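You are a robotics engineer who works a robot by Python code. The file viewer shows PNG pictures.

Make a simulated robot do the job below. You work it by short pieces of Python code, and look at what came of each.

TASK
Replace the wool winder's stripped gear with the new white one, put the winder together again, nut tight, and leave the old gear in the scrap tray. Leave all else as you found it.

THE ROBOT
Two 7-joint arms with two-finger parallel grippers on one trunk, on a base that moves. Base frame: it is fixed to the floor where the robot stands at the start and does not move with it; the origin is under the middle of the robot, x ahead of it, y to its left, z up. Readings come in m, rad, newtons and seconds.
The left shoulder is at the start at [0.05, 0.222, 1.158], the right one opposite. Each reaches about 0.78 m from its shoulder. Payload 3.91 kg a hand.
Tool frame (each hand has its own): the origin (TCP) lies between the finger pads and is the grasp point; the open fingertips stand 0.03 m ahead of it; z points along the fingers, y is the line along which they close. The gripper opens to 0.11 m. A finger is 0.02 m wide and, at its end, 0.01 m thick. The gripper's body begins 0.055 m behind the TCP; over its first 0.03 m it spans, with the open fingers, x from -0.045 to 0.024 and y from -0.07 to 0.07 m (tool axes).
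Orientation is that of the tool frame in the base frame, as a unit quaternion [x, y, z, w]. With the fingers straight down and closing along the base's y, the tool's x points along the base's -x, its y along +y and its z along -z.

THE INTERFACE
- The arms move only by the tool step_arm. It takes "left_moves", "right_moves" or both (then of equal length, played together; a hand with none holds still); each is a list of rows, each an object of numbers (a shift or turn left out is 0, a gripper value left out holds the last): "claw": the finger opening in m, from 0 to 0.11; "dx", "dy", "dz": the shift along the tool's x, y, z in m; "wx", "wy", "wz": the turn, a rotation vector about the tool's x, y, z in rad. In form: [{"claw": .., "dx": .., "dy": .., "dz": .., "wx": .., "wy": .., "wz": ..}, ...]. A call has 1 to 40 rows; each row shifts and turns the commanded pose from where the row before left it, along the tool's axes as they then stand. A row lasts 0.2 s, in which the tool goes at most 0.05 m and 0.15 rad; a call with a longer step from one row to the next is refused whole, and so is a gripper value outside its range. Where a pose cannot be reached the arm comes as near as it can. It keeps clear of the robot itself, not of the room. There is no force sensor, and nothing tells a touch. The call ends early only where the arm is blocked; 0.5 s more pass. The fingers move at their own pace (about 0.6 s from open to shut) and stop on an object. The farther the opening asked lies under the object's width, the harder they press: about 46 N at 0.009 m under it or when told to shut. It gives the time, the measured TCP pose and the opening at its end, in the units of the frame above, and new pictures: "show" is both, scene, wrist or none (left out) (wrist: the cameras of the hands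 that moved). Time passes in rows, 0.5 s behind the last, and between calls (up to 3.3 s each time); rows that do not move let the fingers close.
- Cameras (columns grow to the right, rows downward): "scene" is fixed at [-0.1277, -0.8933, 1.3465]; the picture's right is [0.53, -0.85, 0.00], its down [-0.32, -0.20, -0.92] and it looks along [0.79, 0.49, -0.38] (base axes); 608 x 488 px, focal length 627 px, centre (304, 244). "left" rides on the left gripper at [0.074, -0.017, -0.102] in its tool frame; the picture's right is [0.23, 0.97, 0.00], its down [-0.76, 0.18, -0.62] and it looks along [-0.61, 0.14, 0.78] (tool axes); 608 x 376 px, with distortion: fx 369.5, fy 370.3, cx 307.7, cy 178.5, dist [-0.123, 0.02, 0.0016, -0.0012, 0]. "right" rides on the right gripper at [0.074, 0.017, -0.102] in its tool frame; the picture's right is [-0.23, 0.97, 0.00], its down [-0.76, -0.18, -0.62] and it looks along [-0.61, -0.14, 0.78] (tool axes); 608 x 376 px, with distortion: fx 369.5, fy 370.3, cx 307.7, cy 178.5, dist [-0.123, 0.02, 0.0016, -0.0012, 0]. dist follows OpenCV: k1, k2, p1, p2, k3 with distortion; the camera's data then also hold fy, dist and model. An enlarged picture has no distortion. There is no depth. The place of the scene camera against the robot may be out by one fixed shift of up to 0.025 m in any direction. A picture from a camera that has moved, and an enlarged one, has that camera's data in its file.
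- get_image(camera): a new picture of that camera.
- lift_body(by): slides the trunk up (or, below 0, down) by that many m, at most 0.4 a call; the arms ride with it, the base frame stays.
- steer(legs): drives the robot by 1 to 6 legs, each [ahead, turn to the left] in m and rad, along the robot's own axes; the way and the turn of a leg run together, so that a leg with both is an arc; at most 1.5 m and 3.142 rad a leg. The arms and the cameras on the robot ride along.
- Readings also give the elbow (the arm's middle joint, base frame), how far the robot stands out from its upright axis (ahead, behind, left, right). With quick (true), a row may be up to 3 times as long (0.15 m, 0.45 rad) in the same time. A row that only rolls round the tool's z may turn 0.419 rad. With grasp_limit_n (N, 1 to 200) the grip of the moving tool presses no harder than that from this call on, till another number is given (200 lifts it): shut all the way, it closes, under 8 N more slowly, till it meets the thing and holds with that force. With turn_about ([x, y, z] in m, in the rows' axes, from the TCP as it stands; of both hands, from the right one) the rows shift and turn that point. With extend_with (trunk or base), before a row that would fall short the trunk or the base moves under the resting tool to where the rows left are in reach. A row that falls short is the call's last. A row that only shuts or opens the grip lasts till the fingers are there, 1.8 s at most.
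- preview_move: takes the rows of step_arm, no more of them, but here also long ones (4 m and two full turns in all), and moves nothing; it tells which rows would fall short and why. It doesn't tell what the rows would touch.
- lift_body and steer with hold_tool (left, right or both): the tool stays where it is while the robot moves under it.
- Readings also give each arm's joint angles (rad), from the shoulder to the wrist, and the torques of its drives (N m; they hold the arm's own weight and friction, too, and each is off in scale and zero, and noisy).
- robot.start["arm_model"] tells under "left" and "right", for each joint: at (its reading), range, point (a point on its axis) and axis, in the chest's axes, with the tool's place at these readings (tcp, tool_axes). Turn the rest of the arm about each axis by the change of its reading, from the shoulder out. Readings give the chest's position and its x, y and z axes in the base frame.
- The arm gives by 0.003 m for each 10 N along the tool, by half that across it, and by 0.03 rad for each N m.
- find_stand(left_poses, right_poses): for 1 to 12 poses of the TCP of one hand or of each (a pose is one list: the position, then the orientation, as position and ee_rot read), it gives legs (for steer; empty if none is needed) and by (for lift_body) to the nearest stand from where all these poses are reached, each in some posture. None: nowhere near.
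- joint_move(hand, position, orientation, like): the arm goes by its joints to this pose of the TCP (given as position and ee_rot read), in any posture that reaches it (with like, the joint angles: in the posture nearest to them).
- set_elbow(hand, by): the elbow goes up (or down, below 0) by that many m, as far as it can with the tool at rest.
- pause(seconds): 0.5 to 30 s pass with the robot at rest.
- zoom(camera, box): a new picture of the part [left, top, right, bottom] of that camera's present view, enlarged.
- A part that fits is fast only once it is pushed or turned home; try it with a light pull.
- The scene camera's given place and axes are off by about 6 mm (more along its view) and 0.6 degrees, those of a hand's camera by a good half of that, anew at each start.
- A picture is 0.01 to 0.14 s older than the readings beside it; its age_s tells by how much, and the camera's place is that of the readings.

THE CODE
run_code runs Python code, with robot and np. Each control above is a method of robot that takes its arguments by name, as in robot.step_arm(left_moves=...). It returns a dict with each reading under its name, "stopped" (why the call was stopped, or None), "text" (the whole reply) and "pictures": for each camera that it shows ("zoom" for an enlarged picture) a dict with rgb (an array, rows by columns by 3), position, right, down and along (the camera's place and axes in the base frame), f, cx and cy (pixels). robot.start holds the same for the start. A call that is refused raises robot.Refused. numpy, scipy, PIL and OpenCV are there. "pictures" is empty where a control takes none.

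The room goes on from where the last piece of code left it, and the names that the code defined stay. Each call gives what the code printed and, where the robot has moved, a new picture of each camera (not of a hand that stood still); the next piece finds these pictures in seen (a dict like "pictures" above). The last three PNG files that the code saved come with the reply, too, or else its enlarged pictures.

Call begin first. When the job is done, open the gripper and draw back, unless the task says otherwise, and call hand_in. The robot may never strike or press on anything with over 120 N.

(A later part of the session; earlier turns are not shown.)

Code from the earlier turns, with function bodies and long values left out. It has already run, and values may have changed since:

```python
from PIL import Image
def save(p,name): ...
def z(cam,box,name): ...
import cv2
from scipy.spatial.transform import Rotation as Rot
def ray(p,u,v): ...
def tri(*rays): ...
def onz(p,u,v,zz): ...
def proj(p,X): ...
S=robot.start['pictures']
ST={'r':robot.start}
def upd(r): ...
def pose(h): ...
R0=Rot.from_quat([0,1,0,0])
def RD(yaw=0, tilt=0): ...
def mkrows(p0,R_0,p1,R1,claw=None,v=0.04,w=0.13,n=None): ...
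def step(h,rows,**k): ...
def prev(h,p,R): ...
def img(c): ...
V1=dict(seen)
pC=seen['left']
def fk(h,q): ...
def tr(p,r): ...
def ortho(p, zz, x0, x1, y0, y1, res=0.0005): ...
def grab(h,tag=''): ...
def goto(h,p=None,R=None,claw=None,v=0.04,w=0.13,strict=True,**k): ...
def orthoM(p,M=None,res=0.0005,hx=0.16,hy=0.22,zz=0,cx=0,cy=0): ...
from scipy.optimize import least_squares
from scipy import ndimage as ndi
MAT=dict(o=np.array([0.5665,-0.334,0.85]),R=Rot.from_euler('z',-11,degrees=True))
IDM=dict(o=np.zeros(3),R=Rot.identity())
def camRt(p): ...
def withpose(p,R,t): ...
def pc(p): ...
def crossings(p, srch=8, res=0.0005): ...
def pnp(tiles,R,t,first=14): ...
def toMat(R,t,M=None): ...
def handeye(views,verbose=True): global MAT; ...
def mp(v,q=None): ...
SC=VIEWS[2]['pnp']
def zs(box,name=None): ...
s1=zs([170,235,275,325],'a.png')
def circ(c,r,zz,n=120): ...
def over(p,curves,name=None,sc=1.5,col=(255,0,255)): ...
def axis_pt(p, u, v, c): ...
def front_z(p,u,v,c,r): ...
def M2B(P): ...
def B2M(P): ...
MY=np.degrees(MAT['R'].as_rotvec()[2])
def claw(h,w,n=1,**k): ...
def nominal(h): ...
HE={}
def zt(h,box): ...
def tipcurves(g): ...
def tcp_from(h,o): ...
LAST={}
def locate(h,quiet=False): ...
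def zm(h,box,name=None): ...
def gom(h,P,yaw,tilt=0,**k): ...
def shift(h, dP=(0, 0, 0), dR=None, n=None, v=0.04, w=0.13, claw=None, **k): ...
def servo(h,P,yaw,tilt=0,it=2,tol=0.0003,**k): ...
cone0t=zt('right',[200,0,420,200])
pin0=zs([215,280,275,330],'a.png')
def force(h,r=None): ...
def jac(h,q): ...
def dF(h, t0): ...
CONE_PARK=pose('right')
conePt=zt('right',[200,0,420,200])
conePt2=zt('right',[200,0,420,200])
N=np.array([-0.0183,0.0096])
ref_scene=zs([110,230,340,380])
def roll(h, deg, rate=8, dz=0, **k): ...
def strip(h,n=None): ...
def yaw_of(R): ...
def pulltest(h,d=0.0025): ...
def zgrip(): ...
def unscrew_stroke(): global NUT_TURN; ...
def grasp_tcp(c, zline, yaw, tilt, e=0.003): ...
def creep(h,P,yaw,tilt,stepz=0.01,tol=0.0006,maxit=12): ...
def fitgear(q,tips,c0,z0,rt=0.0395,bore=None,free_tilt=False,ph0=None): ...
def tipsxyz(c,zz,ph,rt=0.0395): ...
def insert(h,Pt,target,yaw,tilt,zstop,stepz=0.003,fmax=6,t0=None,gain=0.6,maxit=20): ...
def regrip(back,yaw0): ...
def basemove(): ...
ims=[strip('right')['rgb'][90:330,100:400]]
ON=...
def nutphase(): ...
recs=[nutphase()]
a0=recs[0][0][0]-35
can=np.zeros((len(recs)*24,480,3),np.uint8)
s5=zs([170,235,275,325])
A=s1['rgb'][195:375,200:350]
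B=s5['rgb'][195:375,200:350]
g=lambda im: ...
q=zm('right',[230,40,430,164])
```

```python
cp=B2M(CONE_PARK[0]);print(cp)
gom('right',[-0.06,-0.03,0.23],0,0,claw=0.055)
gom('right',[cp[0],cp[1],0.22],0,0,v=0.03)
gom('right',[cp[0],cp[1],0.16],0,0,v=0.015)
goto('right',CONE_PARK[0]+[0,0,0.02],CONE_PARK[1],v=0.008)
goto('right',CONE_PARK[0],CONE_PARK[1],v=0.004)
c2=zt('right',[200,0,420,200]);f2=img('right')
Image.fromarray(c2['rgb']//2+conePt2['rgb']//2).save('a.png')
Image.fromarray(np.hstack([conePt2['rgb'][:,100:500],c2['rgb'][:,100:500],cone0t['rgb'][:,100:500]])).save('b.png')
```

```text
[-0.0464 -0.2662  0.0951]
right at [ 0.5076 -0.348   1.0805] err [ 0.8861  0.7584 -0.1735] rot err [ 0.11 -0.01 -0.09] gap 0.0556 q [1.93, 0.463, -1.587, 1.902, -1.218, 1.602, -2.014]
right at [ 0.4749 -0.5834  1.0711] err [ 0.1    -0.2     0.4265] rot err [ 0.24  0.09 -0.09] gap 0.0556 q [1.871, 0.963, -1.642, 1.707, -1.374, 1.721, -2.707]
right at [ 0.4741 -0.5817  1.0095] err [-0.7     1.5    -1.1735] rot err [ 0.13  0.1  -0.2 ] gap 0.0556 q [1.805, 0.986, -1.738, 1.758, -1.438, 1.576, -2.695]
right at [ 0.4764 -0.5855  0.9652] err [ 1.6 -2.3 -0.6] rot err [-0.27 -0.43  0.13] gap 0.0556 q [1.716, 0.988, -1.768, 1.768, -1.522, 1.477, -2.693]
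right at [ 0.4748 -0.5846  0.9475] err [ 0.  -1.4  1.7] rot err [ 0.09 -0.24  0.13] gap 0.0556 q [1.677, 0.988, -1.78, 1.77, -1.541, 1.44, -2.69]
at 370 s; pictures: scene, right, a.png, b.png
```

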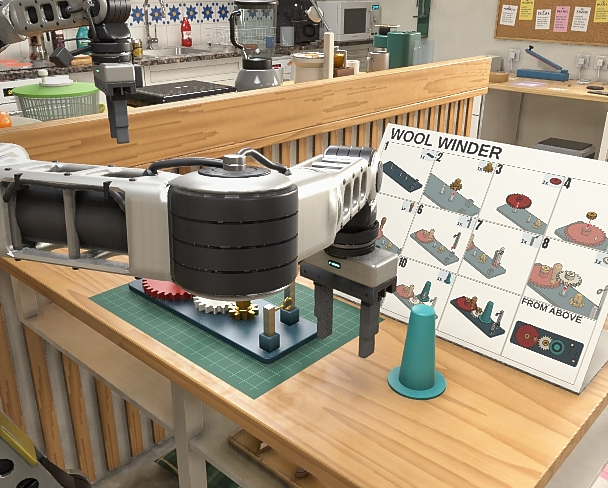

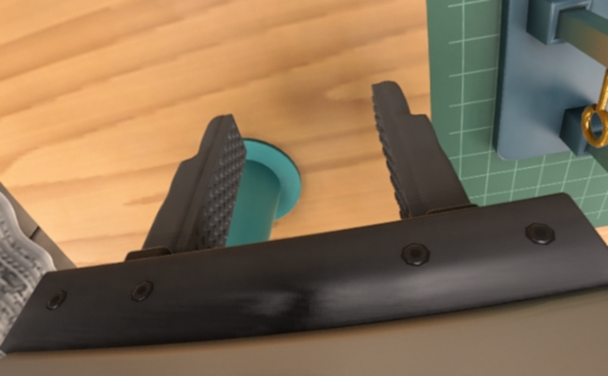

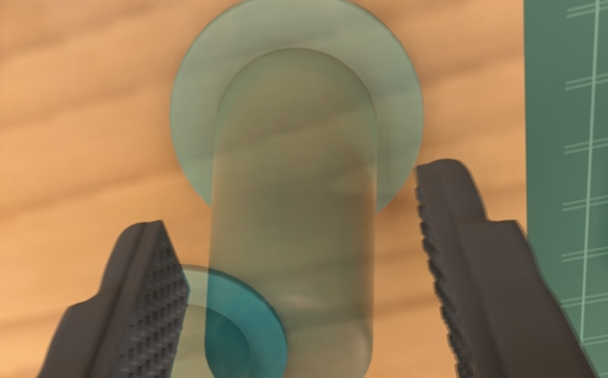

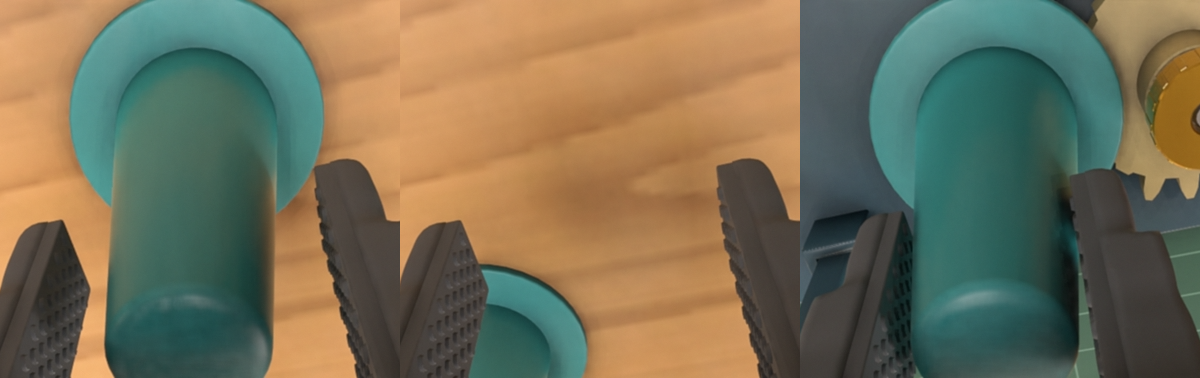

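```python
print(ST['r']['text'])
ca=zs([370,290,470,410],'a.png')
shift('right',[0,0,0.12],v=0.02)
r=upd(robot.set_elbow(hand='right',by=0.1));print(r['right_elbow'],r['right_joint angles'])
upd(robot.pause(seconds=1.0))
cb=zs([370,290,470,410],'b.png')
locate('right');RW=withpose(img('right'),LAST['right']['R'],LAST['right']['t'])
now=img('scene');d=np.abs(now['rgb'].astype(int)-S['scene']['rgb']).sum(2);Image.fromarray(np.clip(d*2,0,255).astype(np.uint8)).save('c.png')
```

```text
clock: 370.3
left_position: [0.6258, -0.057, 1.1064]
left_ee_rot: [0.27, 0.963, 0.0, 0.001]
left_finger_gap: 0.0376
left_joint angles: [2.367, 1.152, -1.941, 2.171, -1.11, 1.698, -2.187]
left_joint torques: [8.42, -3.16, 5.08, -3.08, -0.08, -0.13, 0.16]
left_elbow: [0.5882, 0.2258, 1.2528]
right_position: [0.4748, -0.5846, 0.9475]
right_ee_rot: [0.094, 0.996, -0.002, 0.002]
right_finger_gap: 0.0556
right_joint angles: [1.677, 0.988, -1.78, 1.77, -1.541, 1.44, -2.69]
right_joint torques: [9.05, -0.94, 7.75, 0.42, -0.06, -0.03, -0.01]
right_elbow: [0.1939, -0.6379, 1.1719]
right joints allow a turn about the tool's z of: [5.585, -0.175]
trunk travel left (down, up): [-0.401, 0.082]
robot x, y, heading: [0.2163, -0.1246, -0.513]
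stands out: [0.496, 0.293, 0.553, 0.527]
chest position: [0.2185, -0.1248, 1.1578]
chest axes: [[0.8726, -0.4884, 0.0], [0.4884, 0.8726, 0.0], [0.0, 0.0, 1.0]]
[0.1942, -0.5951, 1.3149] [2.417, 0.777, -2.428, 1.717, -1.031, 1.34, -2.843]
right mat TCP mm [ -45.87 -264.84  215.85] yaw 0.24 lean deg [-0.14 -0.5 ] vs reading [-0.1   0.43 -0.67] n 50 0.016
at 375 s; pictures: scene, right, a.png, b.png, c.png
```

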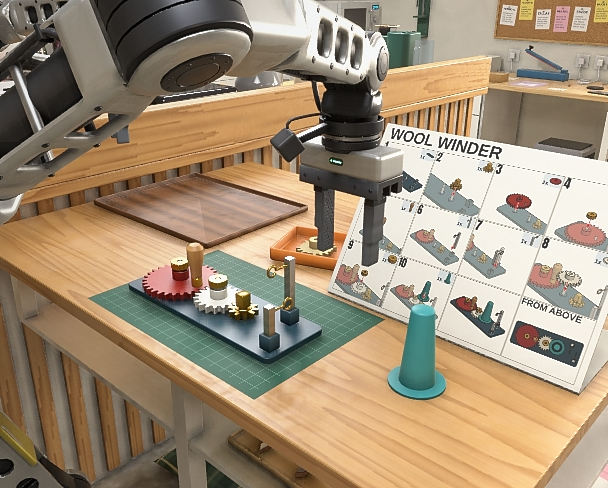

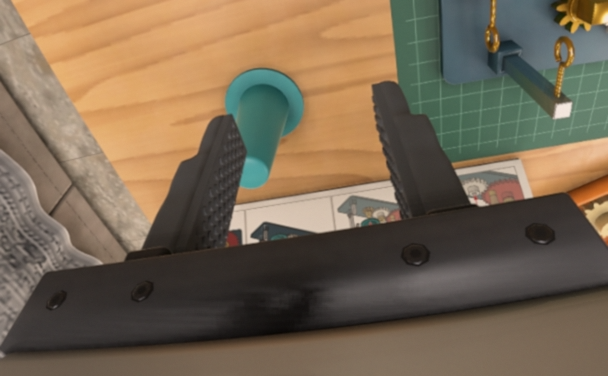

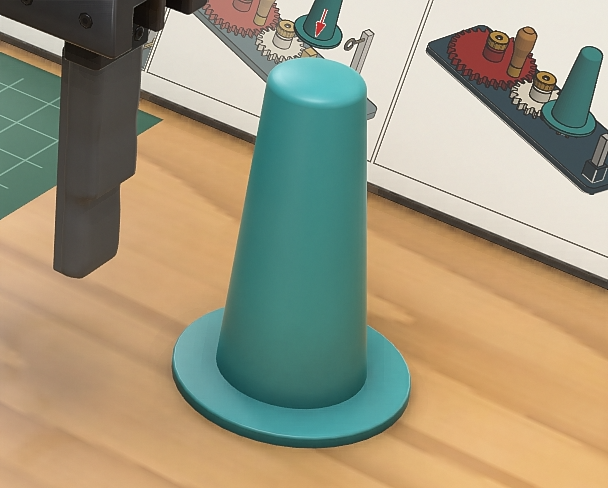

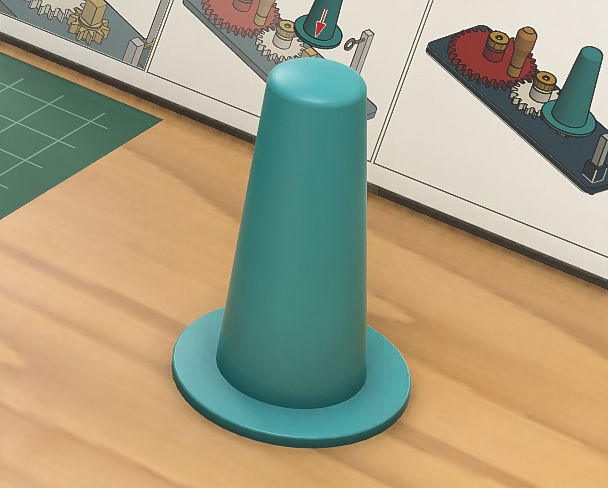

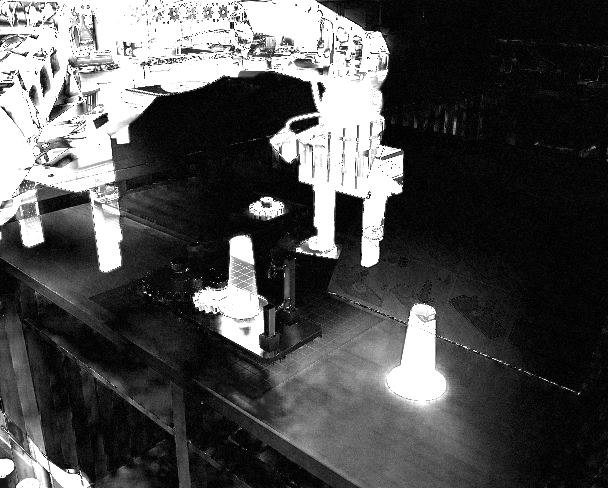

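```python
X=onz(RW,264,102,0.003);print(X, onz(cb,291,372,0.003))
q=zm('right',[200,55,330,195])
def fitcircle(q,pts,zz,r):
    P=np.array([onz(q,*uv,zz)[:2] for uv in pts]);o=least_squares(lambda c:np.linalg.norm(P-c,axis=1)-r,P.mean(0));return o.x,o.fun*1000
c,e=fitcircle(cb,[(173,365),(410,385),(310,438),(220,412),(385,420),(200,322),(385,338)],0.003,0.038);print(c,e)
over(q,[circ(c,.038,.003),circ(c,.016,0.104)],'a.png');over(cb,[circ(c,.038,.003),circ(c,.016,0.104)],'b.png');
C2=c
prev('right',M2B([c[0],c[1],0.095]),RD(MY-20,0))
```

```text
[ 0.0271 -0.3261  0.003 ] [ 0.0298 -0.3289  0.003 ]
[ 0.0328 -0.3274] [ 0.376  -0.7235 -0.0662 -1.4688 -0.6191 -1.8522 -1.0616]
every row is in reach
at 375 s; pictures: scene, a.png, b.png
```

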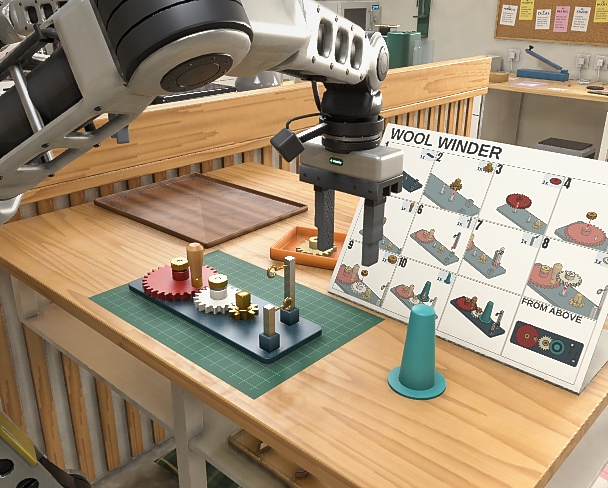

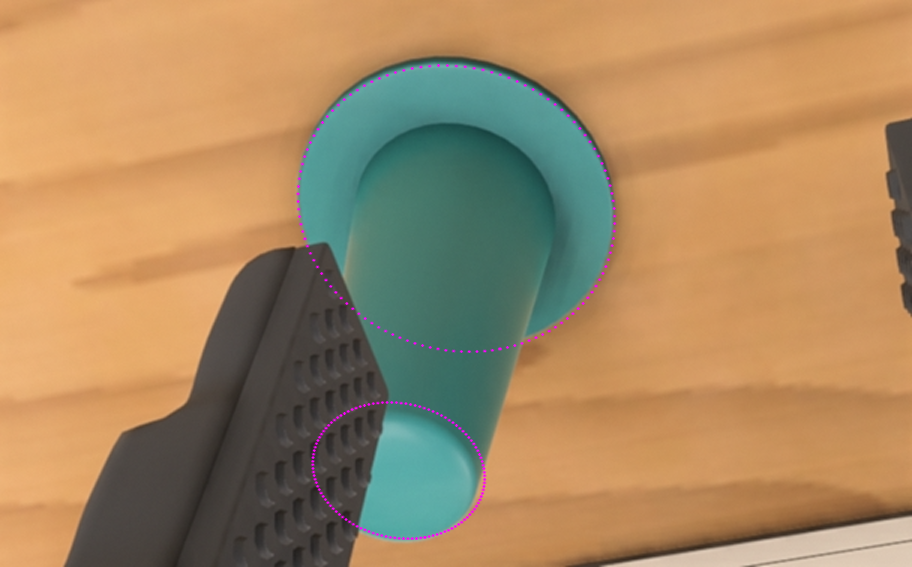

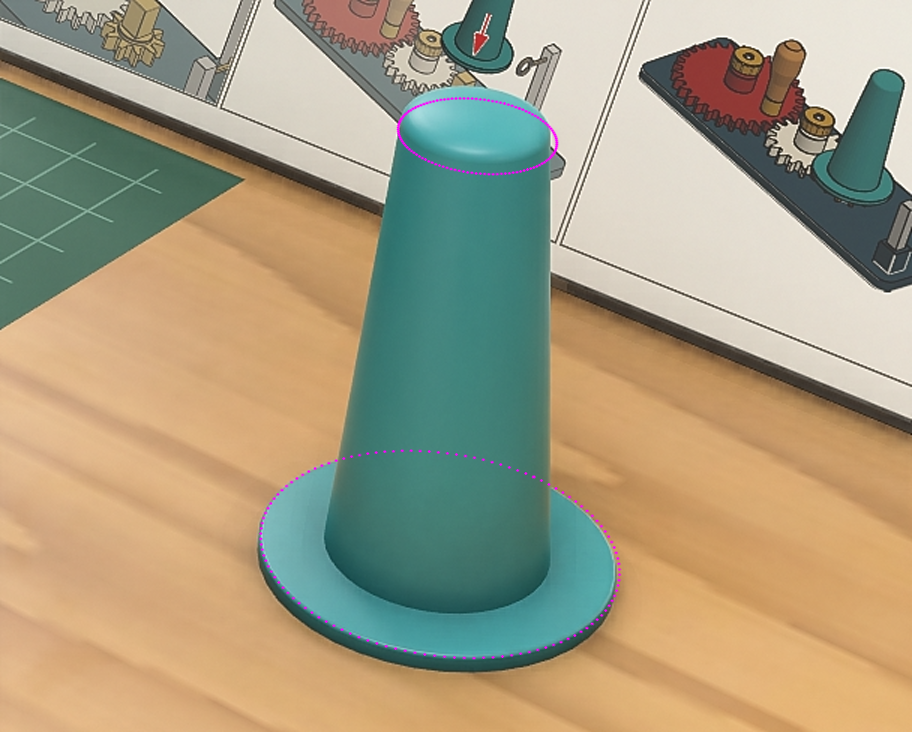

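```python
gom('right',[C2[0],C2[1],0.21],-20,0,claw=0.06,v=0.02)
gom('right',[C2[0],C2[1],0.155],-20,0,v=0.012)
locate('right')
q=zm('right',[200,0,420,200]);over(q,[circ(C2,.038,.003),circ(C2,.024,.003),circ(C2,.016,0.104)],'a.png');
```

```text
right at [ 0.5395 -0.6593  1.0597] err [-1.3221 -0.8912 -0.9735] rot err [ 0.39  0.13 -0.28] gap 0.0602 q [2.053, 0.686, -2.124, 1.176, -1.138, 1.511, -2.735]
right at [ 0.5408 -0.658   1.0045] err [-0.0221  0.4088 -1.1735] rot err [-0.06 -0.22  0.42] gap 0.0602 q [1.96, 0.707, -2.133, 1.229, -1.19, 1.395, -2.712]
no grid; reading only
right mat TCP mm [  32.7  -326.98  153.83] yaw -19.59 lean deg [ 0.23 -0.02] vs reading [ 0.  0. -0.] n 0 0
at 378 s; pictures: scene, right, a.png
```

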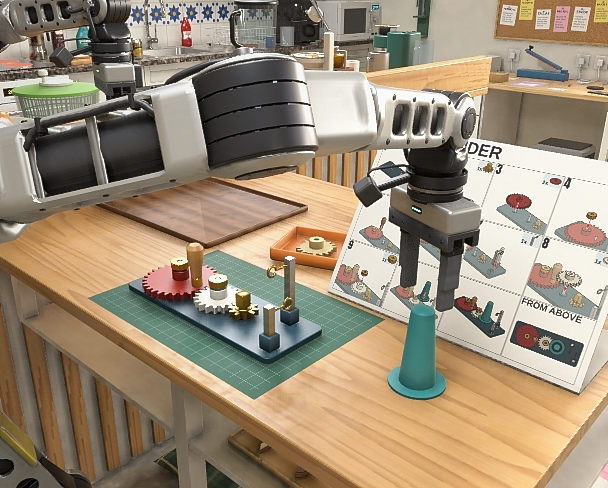

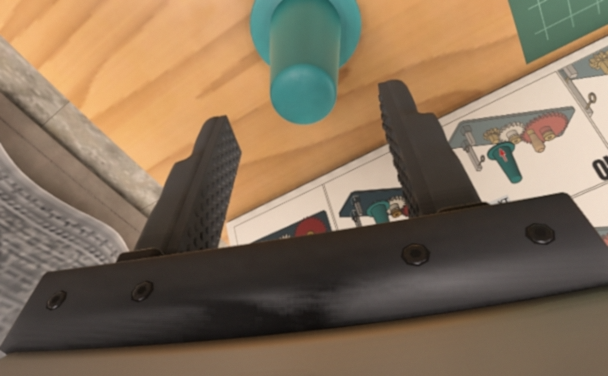

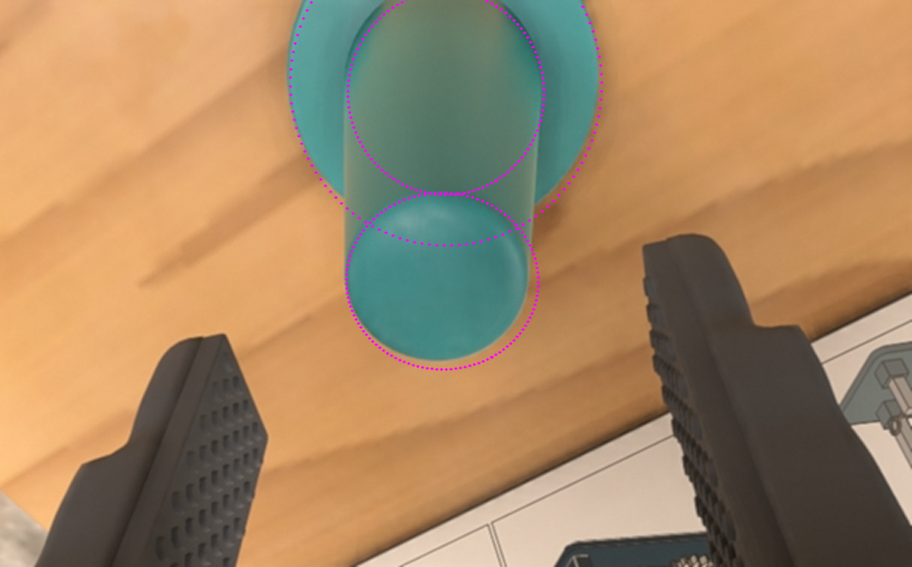

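```python
gom('right',[C2[0]-0.0018,C2[1]-0.0003,0.096],-20,0,v=0.008)
def cone_fit(t,verbose=True):
    # flange rim and top cap outline -> cone offset in tool frame (axis taken along the tool's z)
    im=t['rgb'].astype(np.float32);teal=cv2.GaussianBlur((im[...,1]+im[...,2])/2-im[...,0],(0,0),1.0)/(cv2.GaussianBlur(im.mean(2),(0,0),1.0)+10)
    def edge(zc,r,angs):
        out=[]
        for a in np.radians(angs):
            rr=np.linspace(r-0.006,r+0.006,121)
            uv=proj(t,np.stack([rr*np.cos(a),rr*np.sin(a),0*rr+zc],1)).astype(np.float32)
            if uv[:,1].min()<1 or uv[:,1].max()>im.shape[0]-2:continue
            v=cv2.remap(teal,uv[None,:,0],uv[None,:,1],cv2.INTER_LINEAR)[0];k=np.argmin(np.diff(v));out.append((uv[k]+uv[k+1])/2)
        return np.array(out)
    P=edge(0.093,0.038,np.arange(-100,125,5))
    X=np.array([onz(t,*uv,0.093)[:2] for uv in P])
    o=least_squares(lambda c:(np.linalg.norm(X-c[:2],axis=1)-c[2])*1000,[0,0,.038],loss='cauchy',f_scale=0.2,x_scale=.001)
    if verbose:print('flange centre, r (mm)',(o.x*1000).round(2),len(P),np.median(np.abs(o.fun)).round(2))
    return o.x
ref=cone_fit(conePt2);cone_fit(conePt)
c2=zt('right',[200,0,420,200]);cur=cone_fit(c2)
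Image.fromarray(c2['rgb']//2+conePt2['rgb']//2).save('a.png')
```

```text
right at [ 0.5392 -0.6597  0.9473] err [ 0.2021 -1.3416  0.6265] rot err [-0.17 -0.19 -0.17] gap 0.0602 q [1.852, 0.714, -2.143, 1.239, -1.236, 1.285, -2.691]
flange centre, r (mm) [-1.28 -0.61 38.22] 29 0.09
flange centre, r (mm) [-0.97 -1.05 38.12] 29 0.07
flange centre, r (mm) [ 2.29  0.31 37.63] 29 0.05
at 380 s; pictures: scene, right, a.png
```

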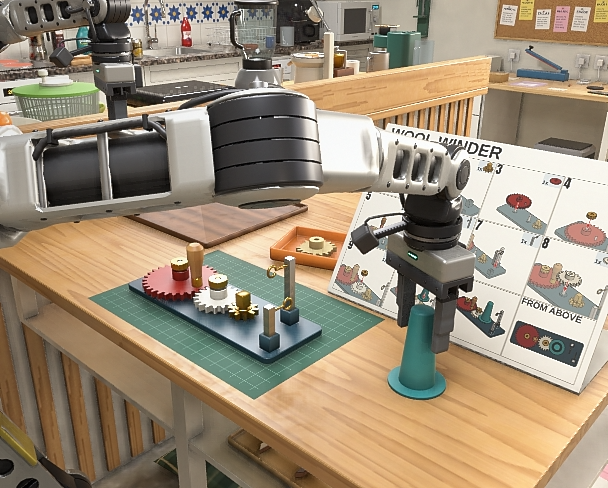

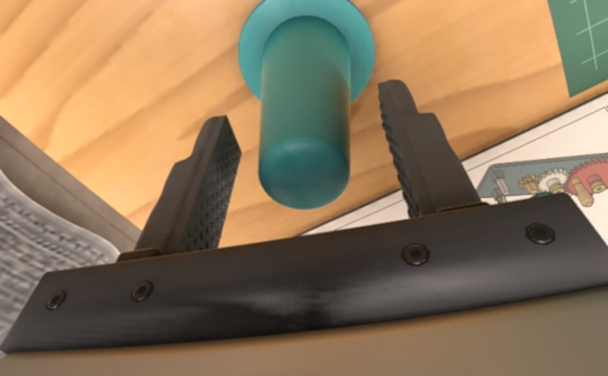

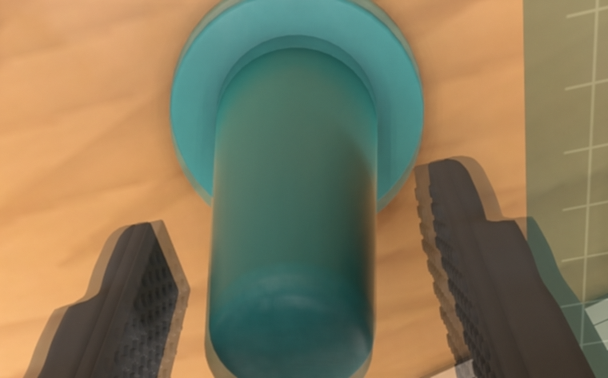

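```python
step('right',[dict(dx=0.0019,dy=0.0003,dz=0.0021)])
cur=cone_fit(zt('right',[200,0,420,200]));print(B2M(pose('right')[0]),pose('right')[1].apply([0,0,1]))
claw('right',0.0)
shift('right',[0,0,0.012],v=0.004)
shift('right',[-0.02,0.01,0.06],v=0.015)
c3=zt('right',[200,0,420,200]);cone_fit(c3);print(ST['r']['right_finger_gap'])
Image.fromarray(c3['rgb']//2+conePt['rgb']//2).save('a.png')
```

```text
flange centre, r (mm) [-0.83  0.15 38.05] 29 0.06
[ 0.0299 -0.328   0.0953] [ 0.0033 -0.003  -1.    ]
right gap 0.0353
flange centre, r (mm) [-0.66 -0.03 37.92] 29 0.05
0.0353
at 384 s; pictures: scene, right, a.png
```

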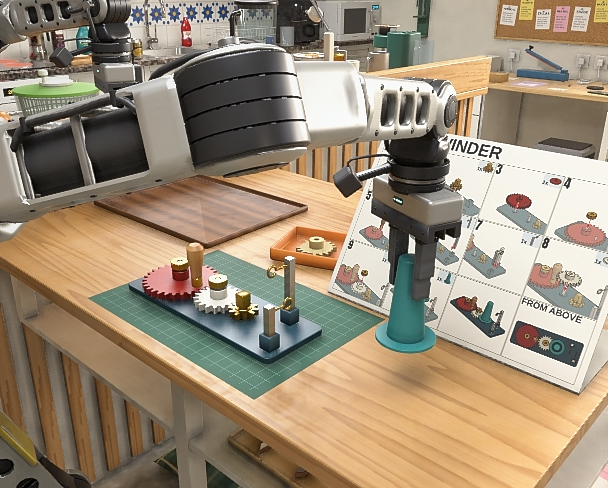

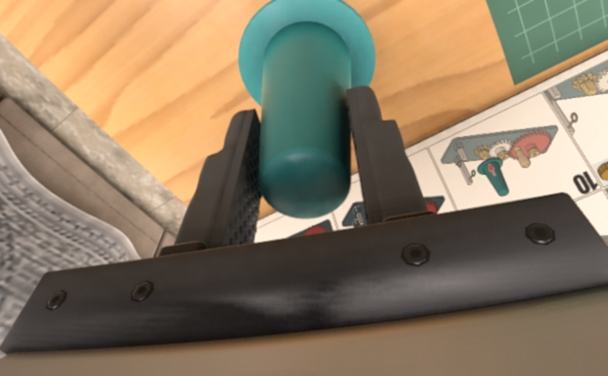

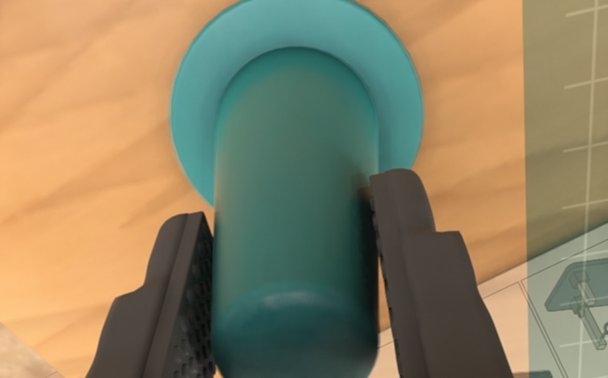

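```python
goto('right',[0.50,-0.58,1.15],RD(MY-20,0),v=0.025)
goto('right',[0.56,-0.42,1.22],RD(MY-20,0),v=0.025)
claw('left',0.11)
prev('left',[0.68,-0.17,1.08],RD(-105,-80))
prev('left',[0.70,-0.17,1.08],RD(-60,-60))
```

```text
right at [ 0.5003 -0.5819  1.1497] err [ 0.3 -1.9 -0.3] rot err [ 0.    0.   -0.06] gap 0.0353 q [2.269, 0.764, -2.016, 1.482, -1.094, 1.684, -2.475]
right at [ 0.5595 -0.4181  1.22  ] err [-0.5  1.9  0. ] rot err [ 0.16 -0.28  0.45] gap 0.0353 q [2.346, 0.353, -1.89, 1.344, -0.866, 1.717, -2.189]
left gap 0.1098
left hand would fall short: row 9, 11, 12, 13, 14, 15 (row 9: joint 7 at its end (1 is at the shoulder); short by 0.008 m and 0.122 rad; another posture of the arm reaches the last pose; with extend_with the robot looks for a place from which the rows are in reach)
every row is in reach
at 388 s; pictures: scene, right, left
```

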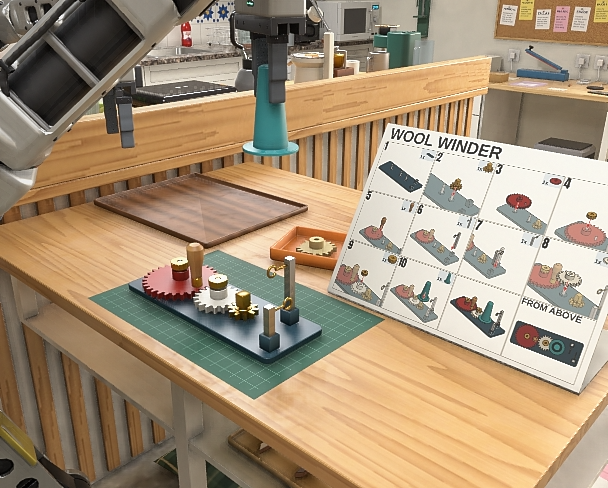

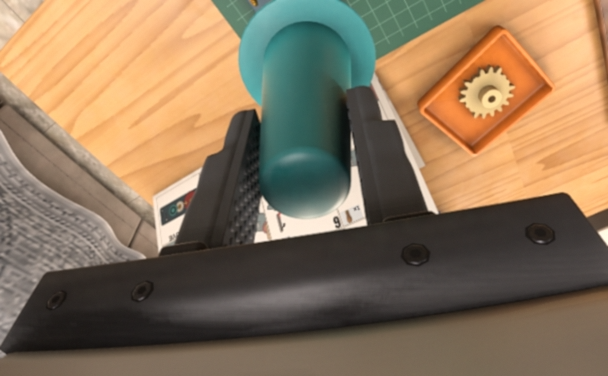

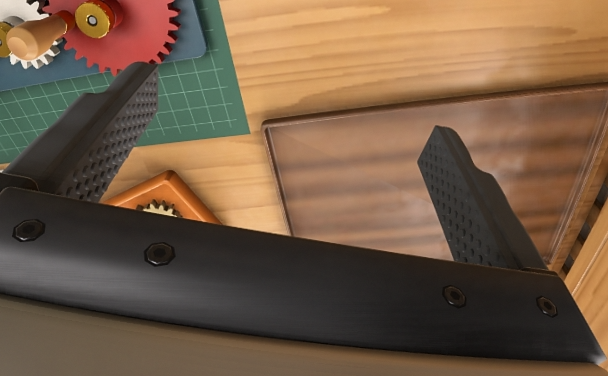

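```python
def prevpath(h,wps):
    p,R=pose(h);rows=[]
    for P,R1 in wps:
        rows+=mkrows(p,R,np.array(P,float),R1);p,R=np.array(P,float),R1
    print(len(rows),robot.preview_move(**{h+'_moves':rows})['text'])
prevpath('left',[([0.80,-0.13,1.10],RD(-45,-85)),([0.70,-0.20,1.07],RD(-95,-88))])
prevpath('left',[([0.80,-0.13,1.10],RD(-35,-85)),([0.72,-0.20,1.07],RD(-80,-88))])
prevpath('left',[([0.80,-0.13,1.10],RD(-35,-85)),([0.70,-0.20,1.07],RD(-65,-88))])
```

```text
19 every row is in reach
19 every row is in reach
17 every row is in reach
at 388 s; pictures: scene
```

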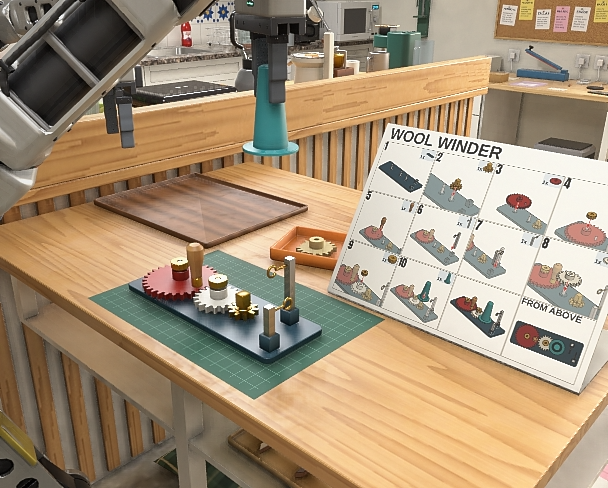

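```python
r=goto('left',[0.72,-0.10,1.11],RD(-38,-42),v=0.025,w=0.1);print(r['left_elbow'])
r=goto('left',[0.79,-0.14,1.11],RD(-47,-84),v=0.025,w=0.1);print(r['left_elbow'])
assert r['left_elbow'][2]>1.14 or r['left_elbow'][1]<0.2
r=goto('left',[0.74,-0.18,1.09],RD(-72,-86),v=0.025,w=0.1);print(r['left_elbow'])
assert r['left_elbow'][2]>1.14 or r['left_elbow'][1]<0.2
r=goto('left',[0.68,-0.21,1.07],RD(-95,-88),v=0.025,w=0.1);print(r['left_elbow'])
```

```text
left at [ 0.7205 -0.0986  1.1114] err [0.5 1.4 1.4] rot err [-0.15  0.   -0.08] gap 0.1098 q [2.238, 1.346, -1.902, 2.299, -1.789, 1.204, -2.278]
[0.5705, 0.2612, 1.2055]
left at [ 0.7911 -0.1402  1.1101] err [ 1.1 -0.2  0.1] rot err [0.08 0.06 0.29] gap 0.1098 q [0.302, 1.089, -0.185, 2.218, -2.59, 0.63, -2.477]
[0.5507, 0.2413, 1.0276]
Traceback (most recent call last):
  File "code82", line 4, in <module>
    assert r['left_elbow'][2]>1.14 or r['left_elbow'][1]<0.2
           ^^^^^^^^^^^^^^^^^^^^^^^^^^^^^^^^^^^^^^^^^^^^^^^^^
AssertionError
at 394 s; pictures: scene, left
```

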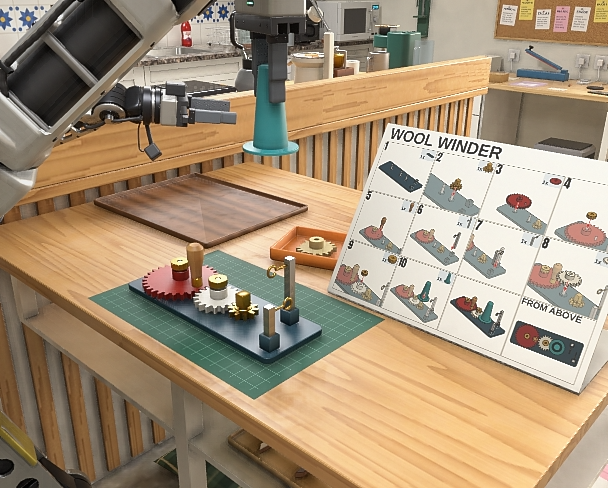

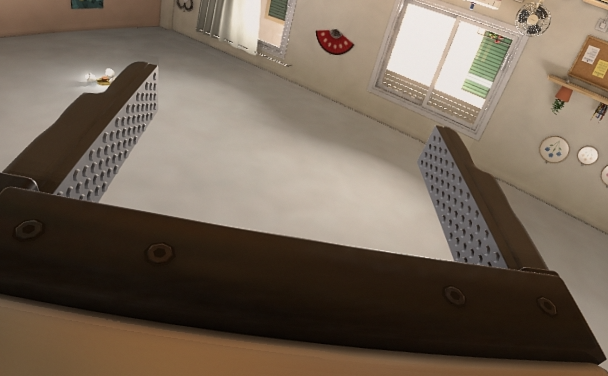

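```python
sb=withpose(pc(S['scene']),MAT['R']*SC['R'],M2B(SC['t']))
print('far top corner',tri(ray(sb,490,57),ray(V1['left'],608,17)))
# railing's inner top edge: plane through the scene camera, cut by rays of the left camera
o,d1=ray(sb,0,150);_,d2=ray(sb,490,57);nrm=np.cross(d1,d2)
for P,uv in ((pC,(362,157)),(pC,(312,237)),(V1['left'],(600,22)),(V1['left'],(350,243))):
    a,d=ray(P,*uv);print(a+d*((o-a)@nrm)/(d@nrm))
print(ST['r']['text'])
zs([0,60,260,240],'a.png');
```

```text
far top corner (array([ 0.3456, -0.5447,  1.4552]), [0.2708, 0.2708])
[0.4354 0.2796 1.0216]
[0.5522 0.26   1.0225]
[0.4835 0.1949 1.0411]
[0.8732 0.119  1.0469]
clock: 394.4
left_position: [0.7911, -0.1402, 1.1101]
left_ee_rot: [0.295, 0.683, -0.265, 0.614]
left_finger_gap: 0.1098
left_joint angles: [0.302, 1.089, -0.185, 2.218, -2.59, 0.63, -2.477]
left_joint torques: [8.15, 4.08, 6.15, 2.29, -0.55, -0.8, 0.21]
left_elbow: [0.5507, 0.2413, 1.0276]
right_position: [0.5594, -0.4184, 1.2202]
right_ee_rot: [0.264, 0.965, 0.002, 0.002]
right_finger_gap: 0.0353
right_joint angles: [2.353, 0.349, -1.899, 1.34, -0.859, 1.717, -2.196]
right_joint torques: [9.55, -0.52, 5.7, -2.72, -0.03, -0.09, -0.01]
right_elbow: [0.2904, -0.5173, 1.3568]
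left joints allow a turn about the tool's z of: [0.873, -4.363]
trunk travel left (down, up): [-0.401, 0.082]
robot x, y, heading: [0.2164, -0.1246, -0.513]
stands out: [0.557, 0.293, 0.559, 0.378]
chest position: [0.2165, -0.1247, 1.157]
chest axes: [[0.8726, -0.4884, 0.0001], [0.4884, 0.8726, 0.0001], [-0.0001, 0.0, 1.0]]
at 394 s; pictures: a.png
```

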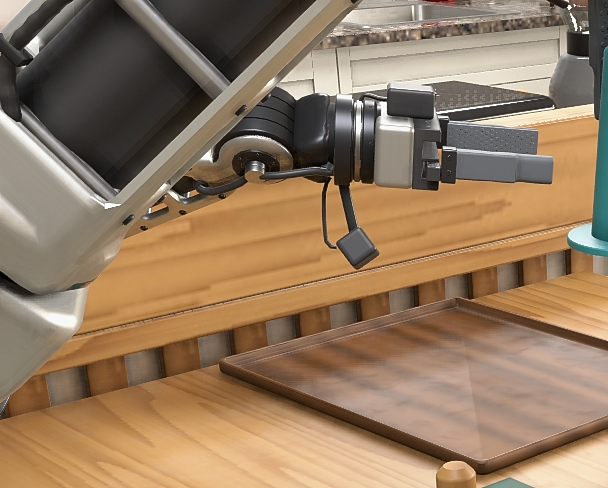

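```python
Rq=Rot.from_quat([-0.001,1,0,0.003]);pF=withpose(pC,Rq*HE['left'][0],np.array([0.3288,0.161,1.1724])+Rq.apply(HE['left'][1]))
Rq=Rot.from_quat([-0.002,1,0,0.002]);pC2=withpose(pC,Rq*HE['left'][0],np.array([0.327,0.2004,1.2002])+Rq.apply(HE['left'][1]))
X1=tri(ray(pC2,362,157),ray(pF,397,173),ray(S['left'],577,173));print(X1,B2M(X1[0]))
print(B2M(ST['r']['left_elbow']))
```

```text
(array([0.528 , 0.3338, 0.8792]), [0.0028, 0.0034, 0.001]) [-0.1699  0.644   0.0285]
[-0.1299  0.5576  0.1769]
at 394 s; pictures: none, as the robot has not moved
```

```python
def guarded(P,R1,v=0.012,w=0.06):
    p,R=pose('left')
    for row in mkrows(p,R,np.array(P,float),R1,None,v,w):
        r=step('left',[row]);e=B2M(r['left_elbow']);print((e*1000).round(0),end=' ')
        assert not r['stopped'] and 'out of reach' not in r['text']
        assert e[2]>0.12 and (e[1]<0.563 or e[2]>0.27)
    print(pose('left')[0],r['left_joint angles'])
guarded([0.79,-0.19,1.12],RD(-55,-85))
guarded([0.72,-0.23,1.11],RD(-80,-85))
```

```text
[-124.  557.  178.] [-118.  550.  177.] [-109.  544.  175.] [-104.  540.  174.] [-96. 534. 175.] [ 0.79   -0.1889  1.1207] [0.555, 1.018, -0.41, 2.112, -2.438, 0.574, -2.632]
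[-92. 539. 183.] [-97. 545. 193.] [-97. 550. 204.] [-91. 550. 214.] [-92. 554. 229.] [-86. 560. 249.] [-81. 560. 309.] [-78. 554. 323.] [ 0.7197 -0.2303  1.1097] [1.756, 1.234, -1.902, 2.075, -2.201, -0.099, -2.538]
at 404 s; pictures: scene, left
```

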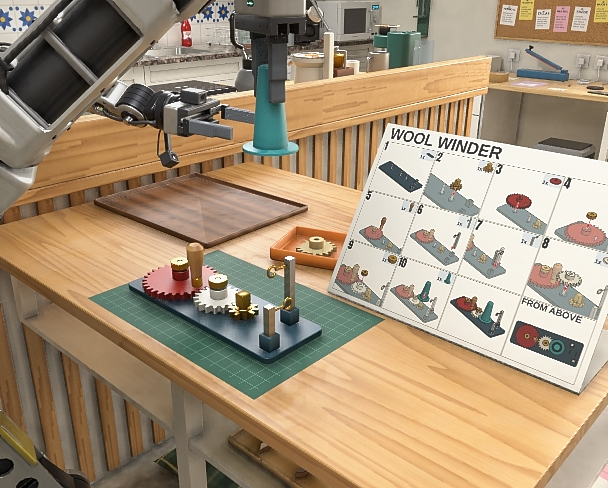

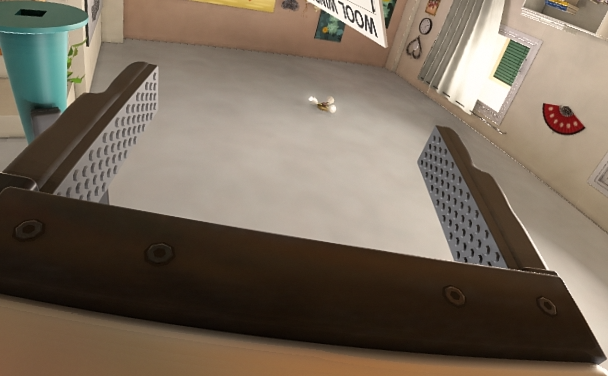

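```python
goto('right',[0.61,-0.39,1.265],RD(MY-20,0),v=0.02)
upd(robot.pause(seconds=0.5))
def cam_now(h):
    p,R=pose(h);return R*HE[h][0],p+R.apply(HE[h][1])
pr_,Rr_=pose('right');Rc,tc=cam_now('left')
full=withpose(img('left'),Rc,tc);uv=proj(full,pr_+Rr_.apply([0,0,0.0965]))[0];print(uv)
u=withpose(pc(robot.zoom(camera='left',box=[int(uv[0]-75),int(max(0,uv[1]-47)),int(uv[0]+75),int(max(0,uv[1]-47)+94)])['pictures']['zoom']),Rc,tc)
save(u,'a.png')
# frame: the gripper's yaw frame (as the mat's axes would be at yaw 0)
FR=dict(o=pr_+Rr_.apply([0,0,0.0965]),R=Rr_*R0.inv())
Image.fromarray(orthoM(u,FR,0.000125,0.045,0.045)).save('b.png')
```

```text
right at [ 0.6088 -0.3909  1.2656] err [-1.2 -0.9  0.6] rot err [ 0.14  0.08 -0.06] gap 0.0353 q [2.313, 0.075, -1.864, 0.881, -0.855, 1.878, -2.302]
[94.8514 96.6266]
at 405 s; pictures: scene, right, a.png, b.png
```

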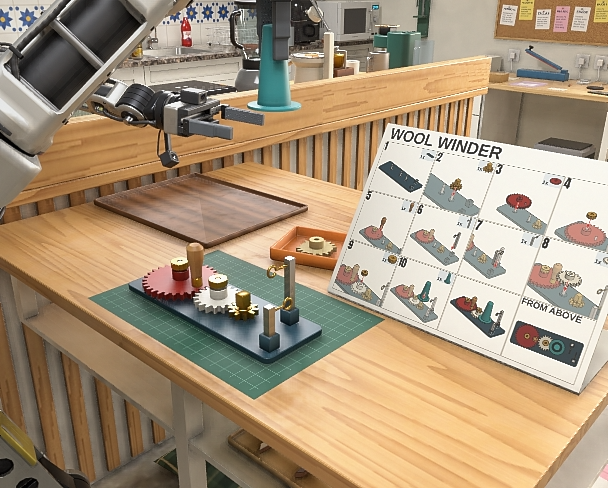

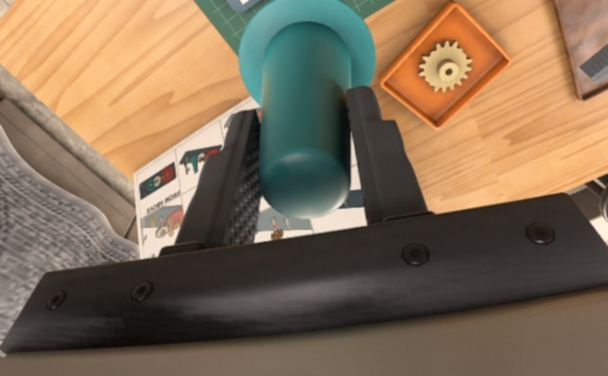

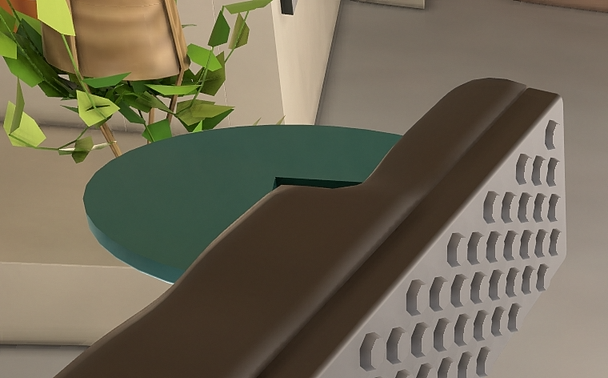

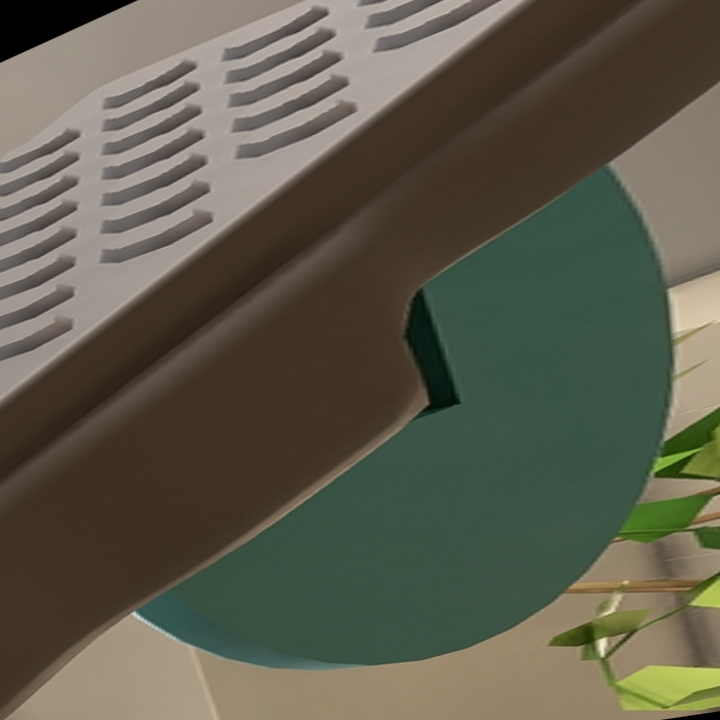

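```python
claw('left',0.02,2);upd(robot.pause(seconds=0.5))
pr_,Rr_=pose('right');Rc,tc=cam_now('left')
u=withpose(pc(robot.zoom(camera='left',box=[20,50,170,144])['pictures']['zoom']),Rc,tc);save(u,'a.png')
FR=dict(o=pr_+Rr_.apply([0,0,0.0965]),R=Rr_*R0.inv())
O=orthoM(u,FR,0.000125,0.045,0.045);Image.fromarray(np.clip(O*1.8,0,255).astype(np.uint8)).save('b.png')
g=cv2.GaussianBlur(O[...,1].astype(np.float32),(0,0),1.5);bg=np.median(g[200:230,300:400])
lab,n=ndi.label(g<bg*0.75);k=np.bincount(lab[330:390,330:390].ravel())[1:].argmax()+1
m=ndi.binary_fill_holes(lab==k);print(cv2.minAreaRect(np.argwhere(m)[:,::-1].astype(np.float32)),m.sum())
```

```text
left gap 0.0198
((370.2049255371094, 352.27655029296875), (143.727783203125, 145.0829315185547), 70.82098388671875) 20541
at 407 s; pictures: scene, left, a.png, b.png
```

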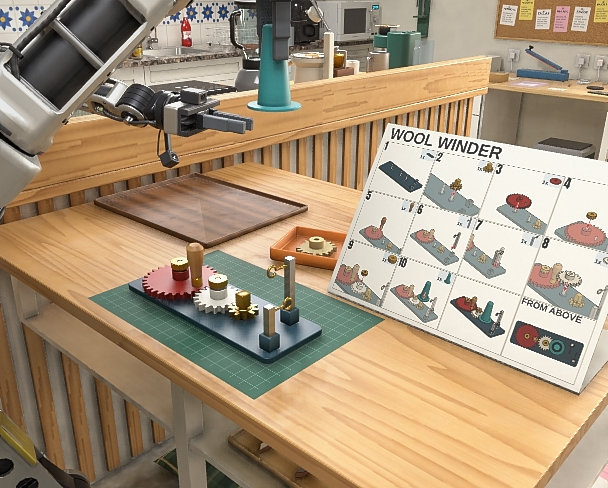

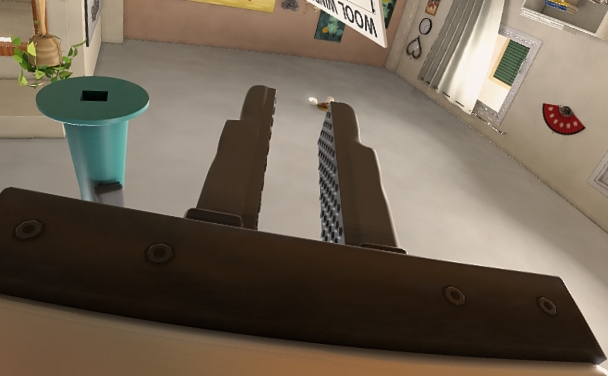

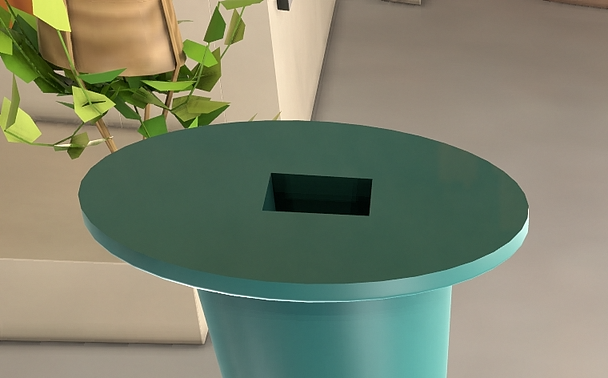

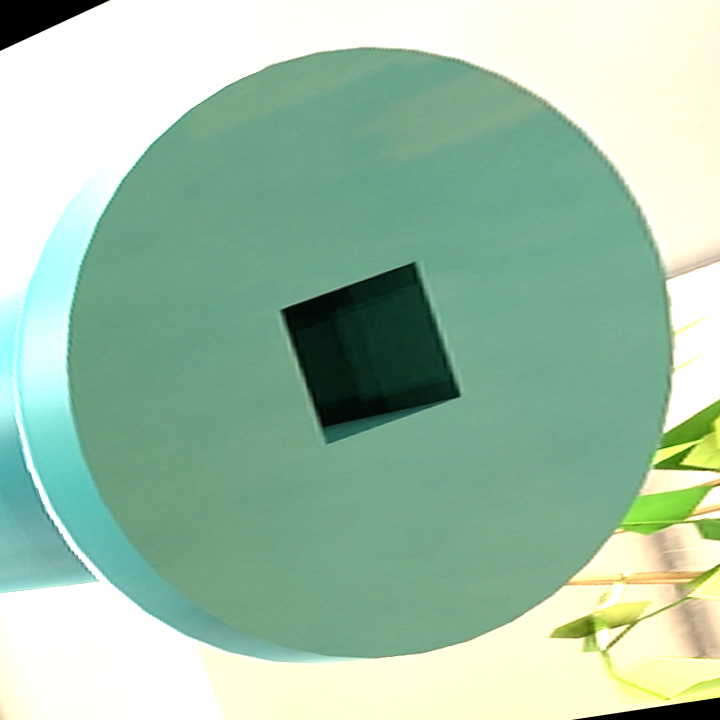

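```python
goto('right',[0.55,-0.40,1.21],RD(MY-19.3,0),v=0.02)
guarded([0.73,-0.17,1.13],RD(-55,-50),v=0.015,w=0.1)
guarded([0.66,-0.08,1.14],RD(-35,0),v=0.02,w=0.1)
PIN=np.array([-0.0184,-0.0474])
gom('right',[PIN[0],PIN[1],0.235],-19.3,0,v=0.02)
gom('right',[PIN[0],PIN[1],0.185],-19.3,0,v=0.008)
locate('right');c3=zt('right',[200,0,420,200])
zs([190,225,290,330],'b.png');
```

```text
right at [ 0.5502 -0.4002  1.2096] err [ 0.2 -0.2 -0.4] rot err [-0.14 -0.08 -0.28] gap 0.0353 q [2.356, 0.358, -1.888, 1.435, -0.855, 1.674, -2.122]
[-83. 557. 339.] [-87. 561. 353.] [-91. 562. 363.] [-98. 565. 366.] [-96. 562. 370.] [-95. 558. 379.] [-95. 559. 389.] [-93. 554. 400.] [ 0.731  -0.171   1.1303] [2.391, 1.169, -2.154, 2.178, -1.726, 0.813, -2.466]
[-96. 553. 400.] [-96. 553. 408.] [-99. 548. 418.] [-97. 543. 422.] [-92. 545. 431.] [-97. 542. 429.] [-93. 536. 435.] [-93. 531. 441.] [-90. 529. 447.] [-91. 524. 447.] [ 0.6585 -0.0765  1.1388] [2.525, 0.995, -2.136, 1.974, -1.025, 1.637, -2.389]
right at [ 0.5442 -0.3734  1.0829] err [-0.0095  0.4065 -2.7735] rot err [-0.11  0.03  0.22] gap 0.0353 q [2.218, 0.37, -1.984, 1.733, -0.991, 1.361, -1.951]
right at [ 0.5438 -0.3745  1.0385] err [-0.4095 -0.6935  2.8265] rot err [0.   0.   0.22] gap 0.0353 q [2.155, 0.363, -2.046, 1.789, -1.066, 1.253, -1.915]
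right mat TCP mm [-18.93 -48.28 186.91] yaw -19.22 lean deg [ 0.03 -0.08] vs reading [-0.26 -0.12 -0.92] n 61 0.019
at 425 s; pictures: scene, right, left, b.png
```

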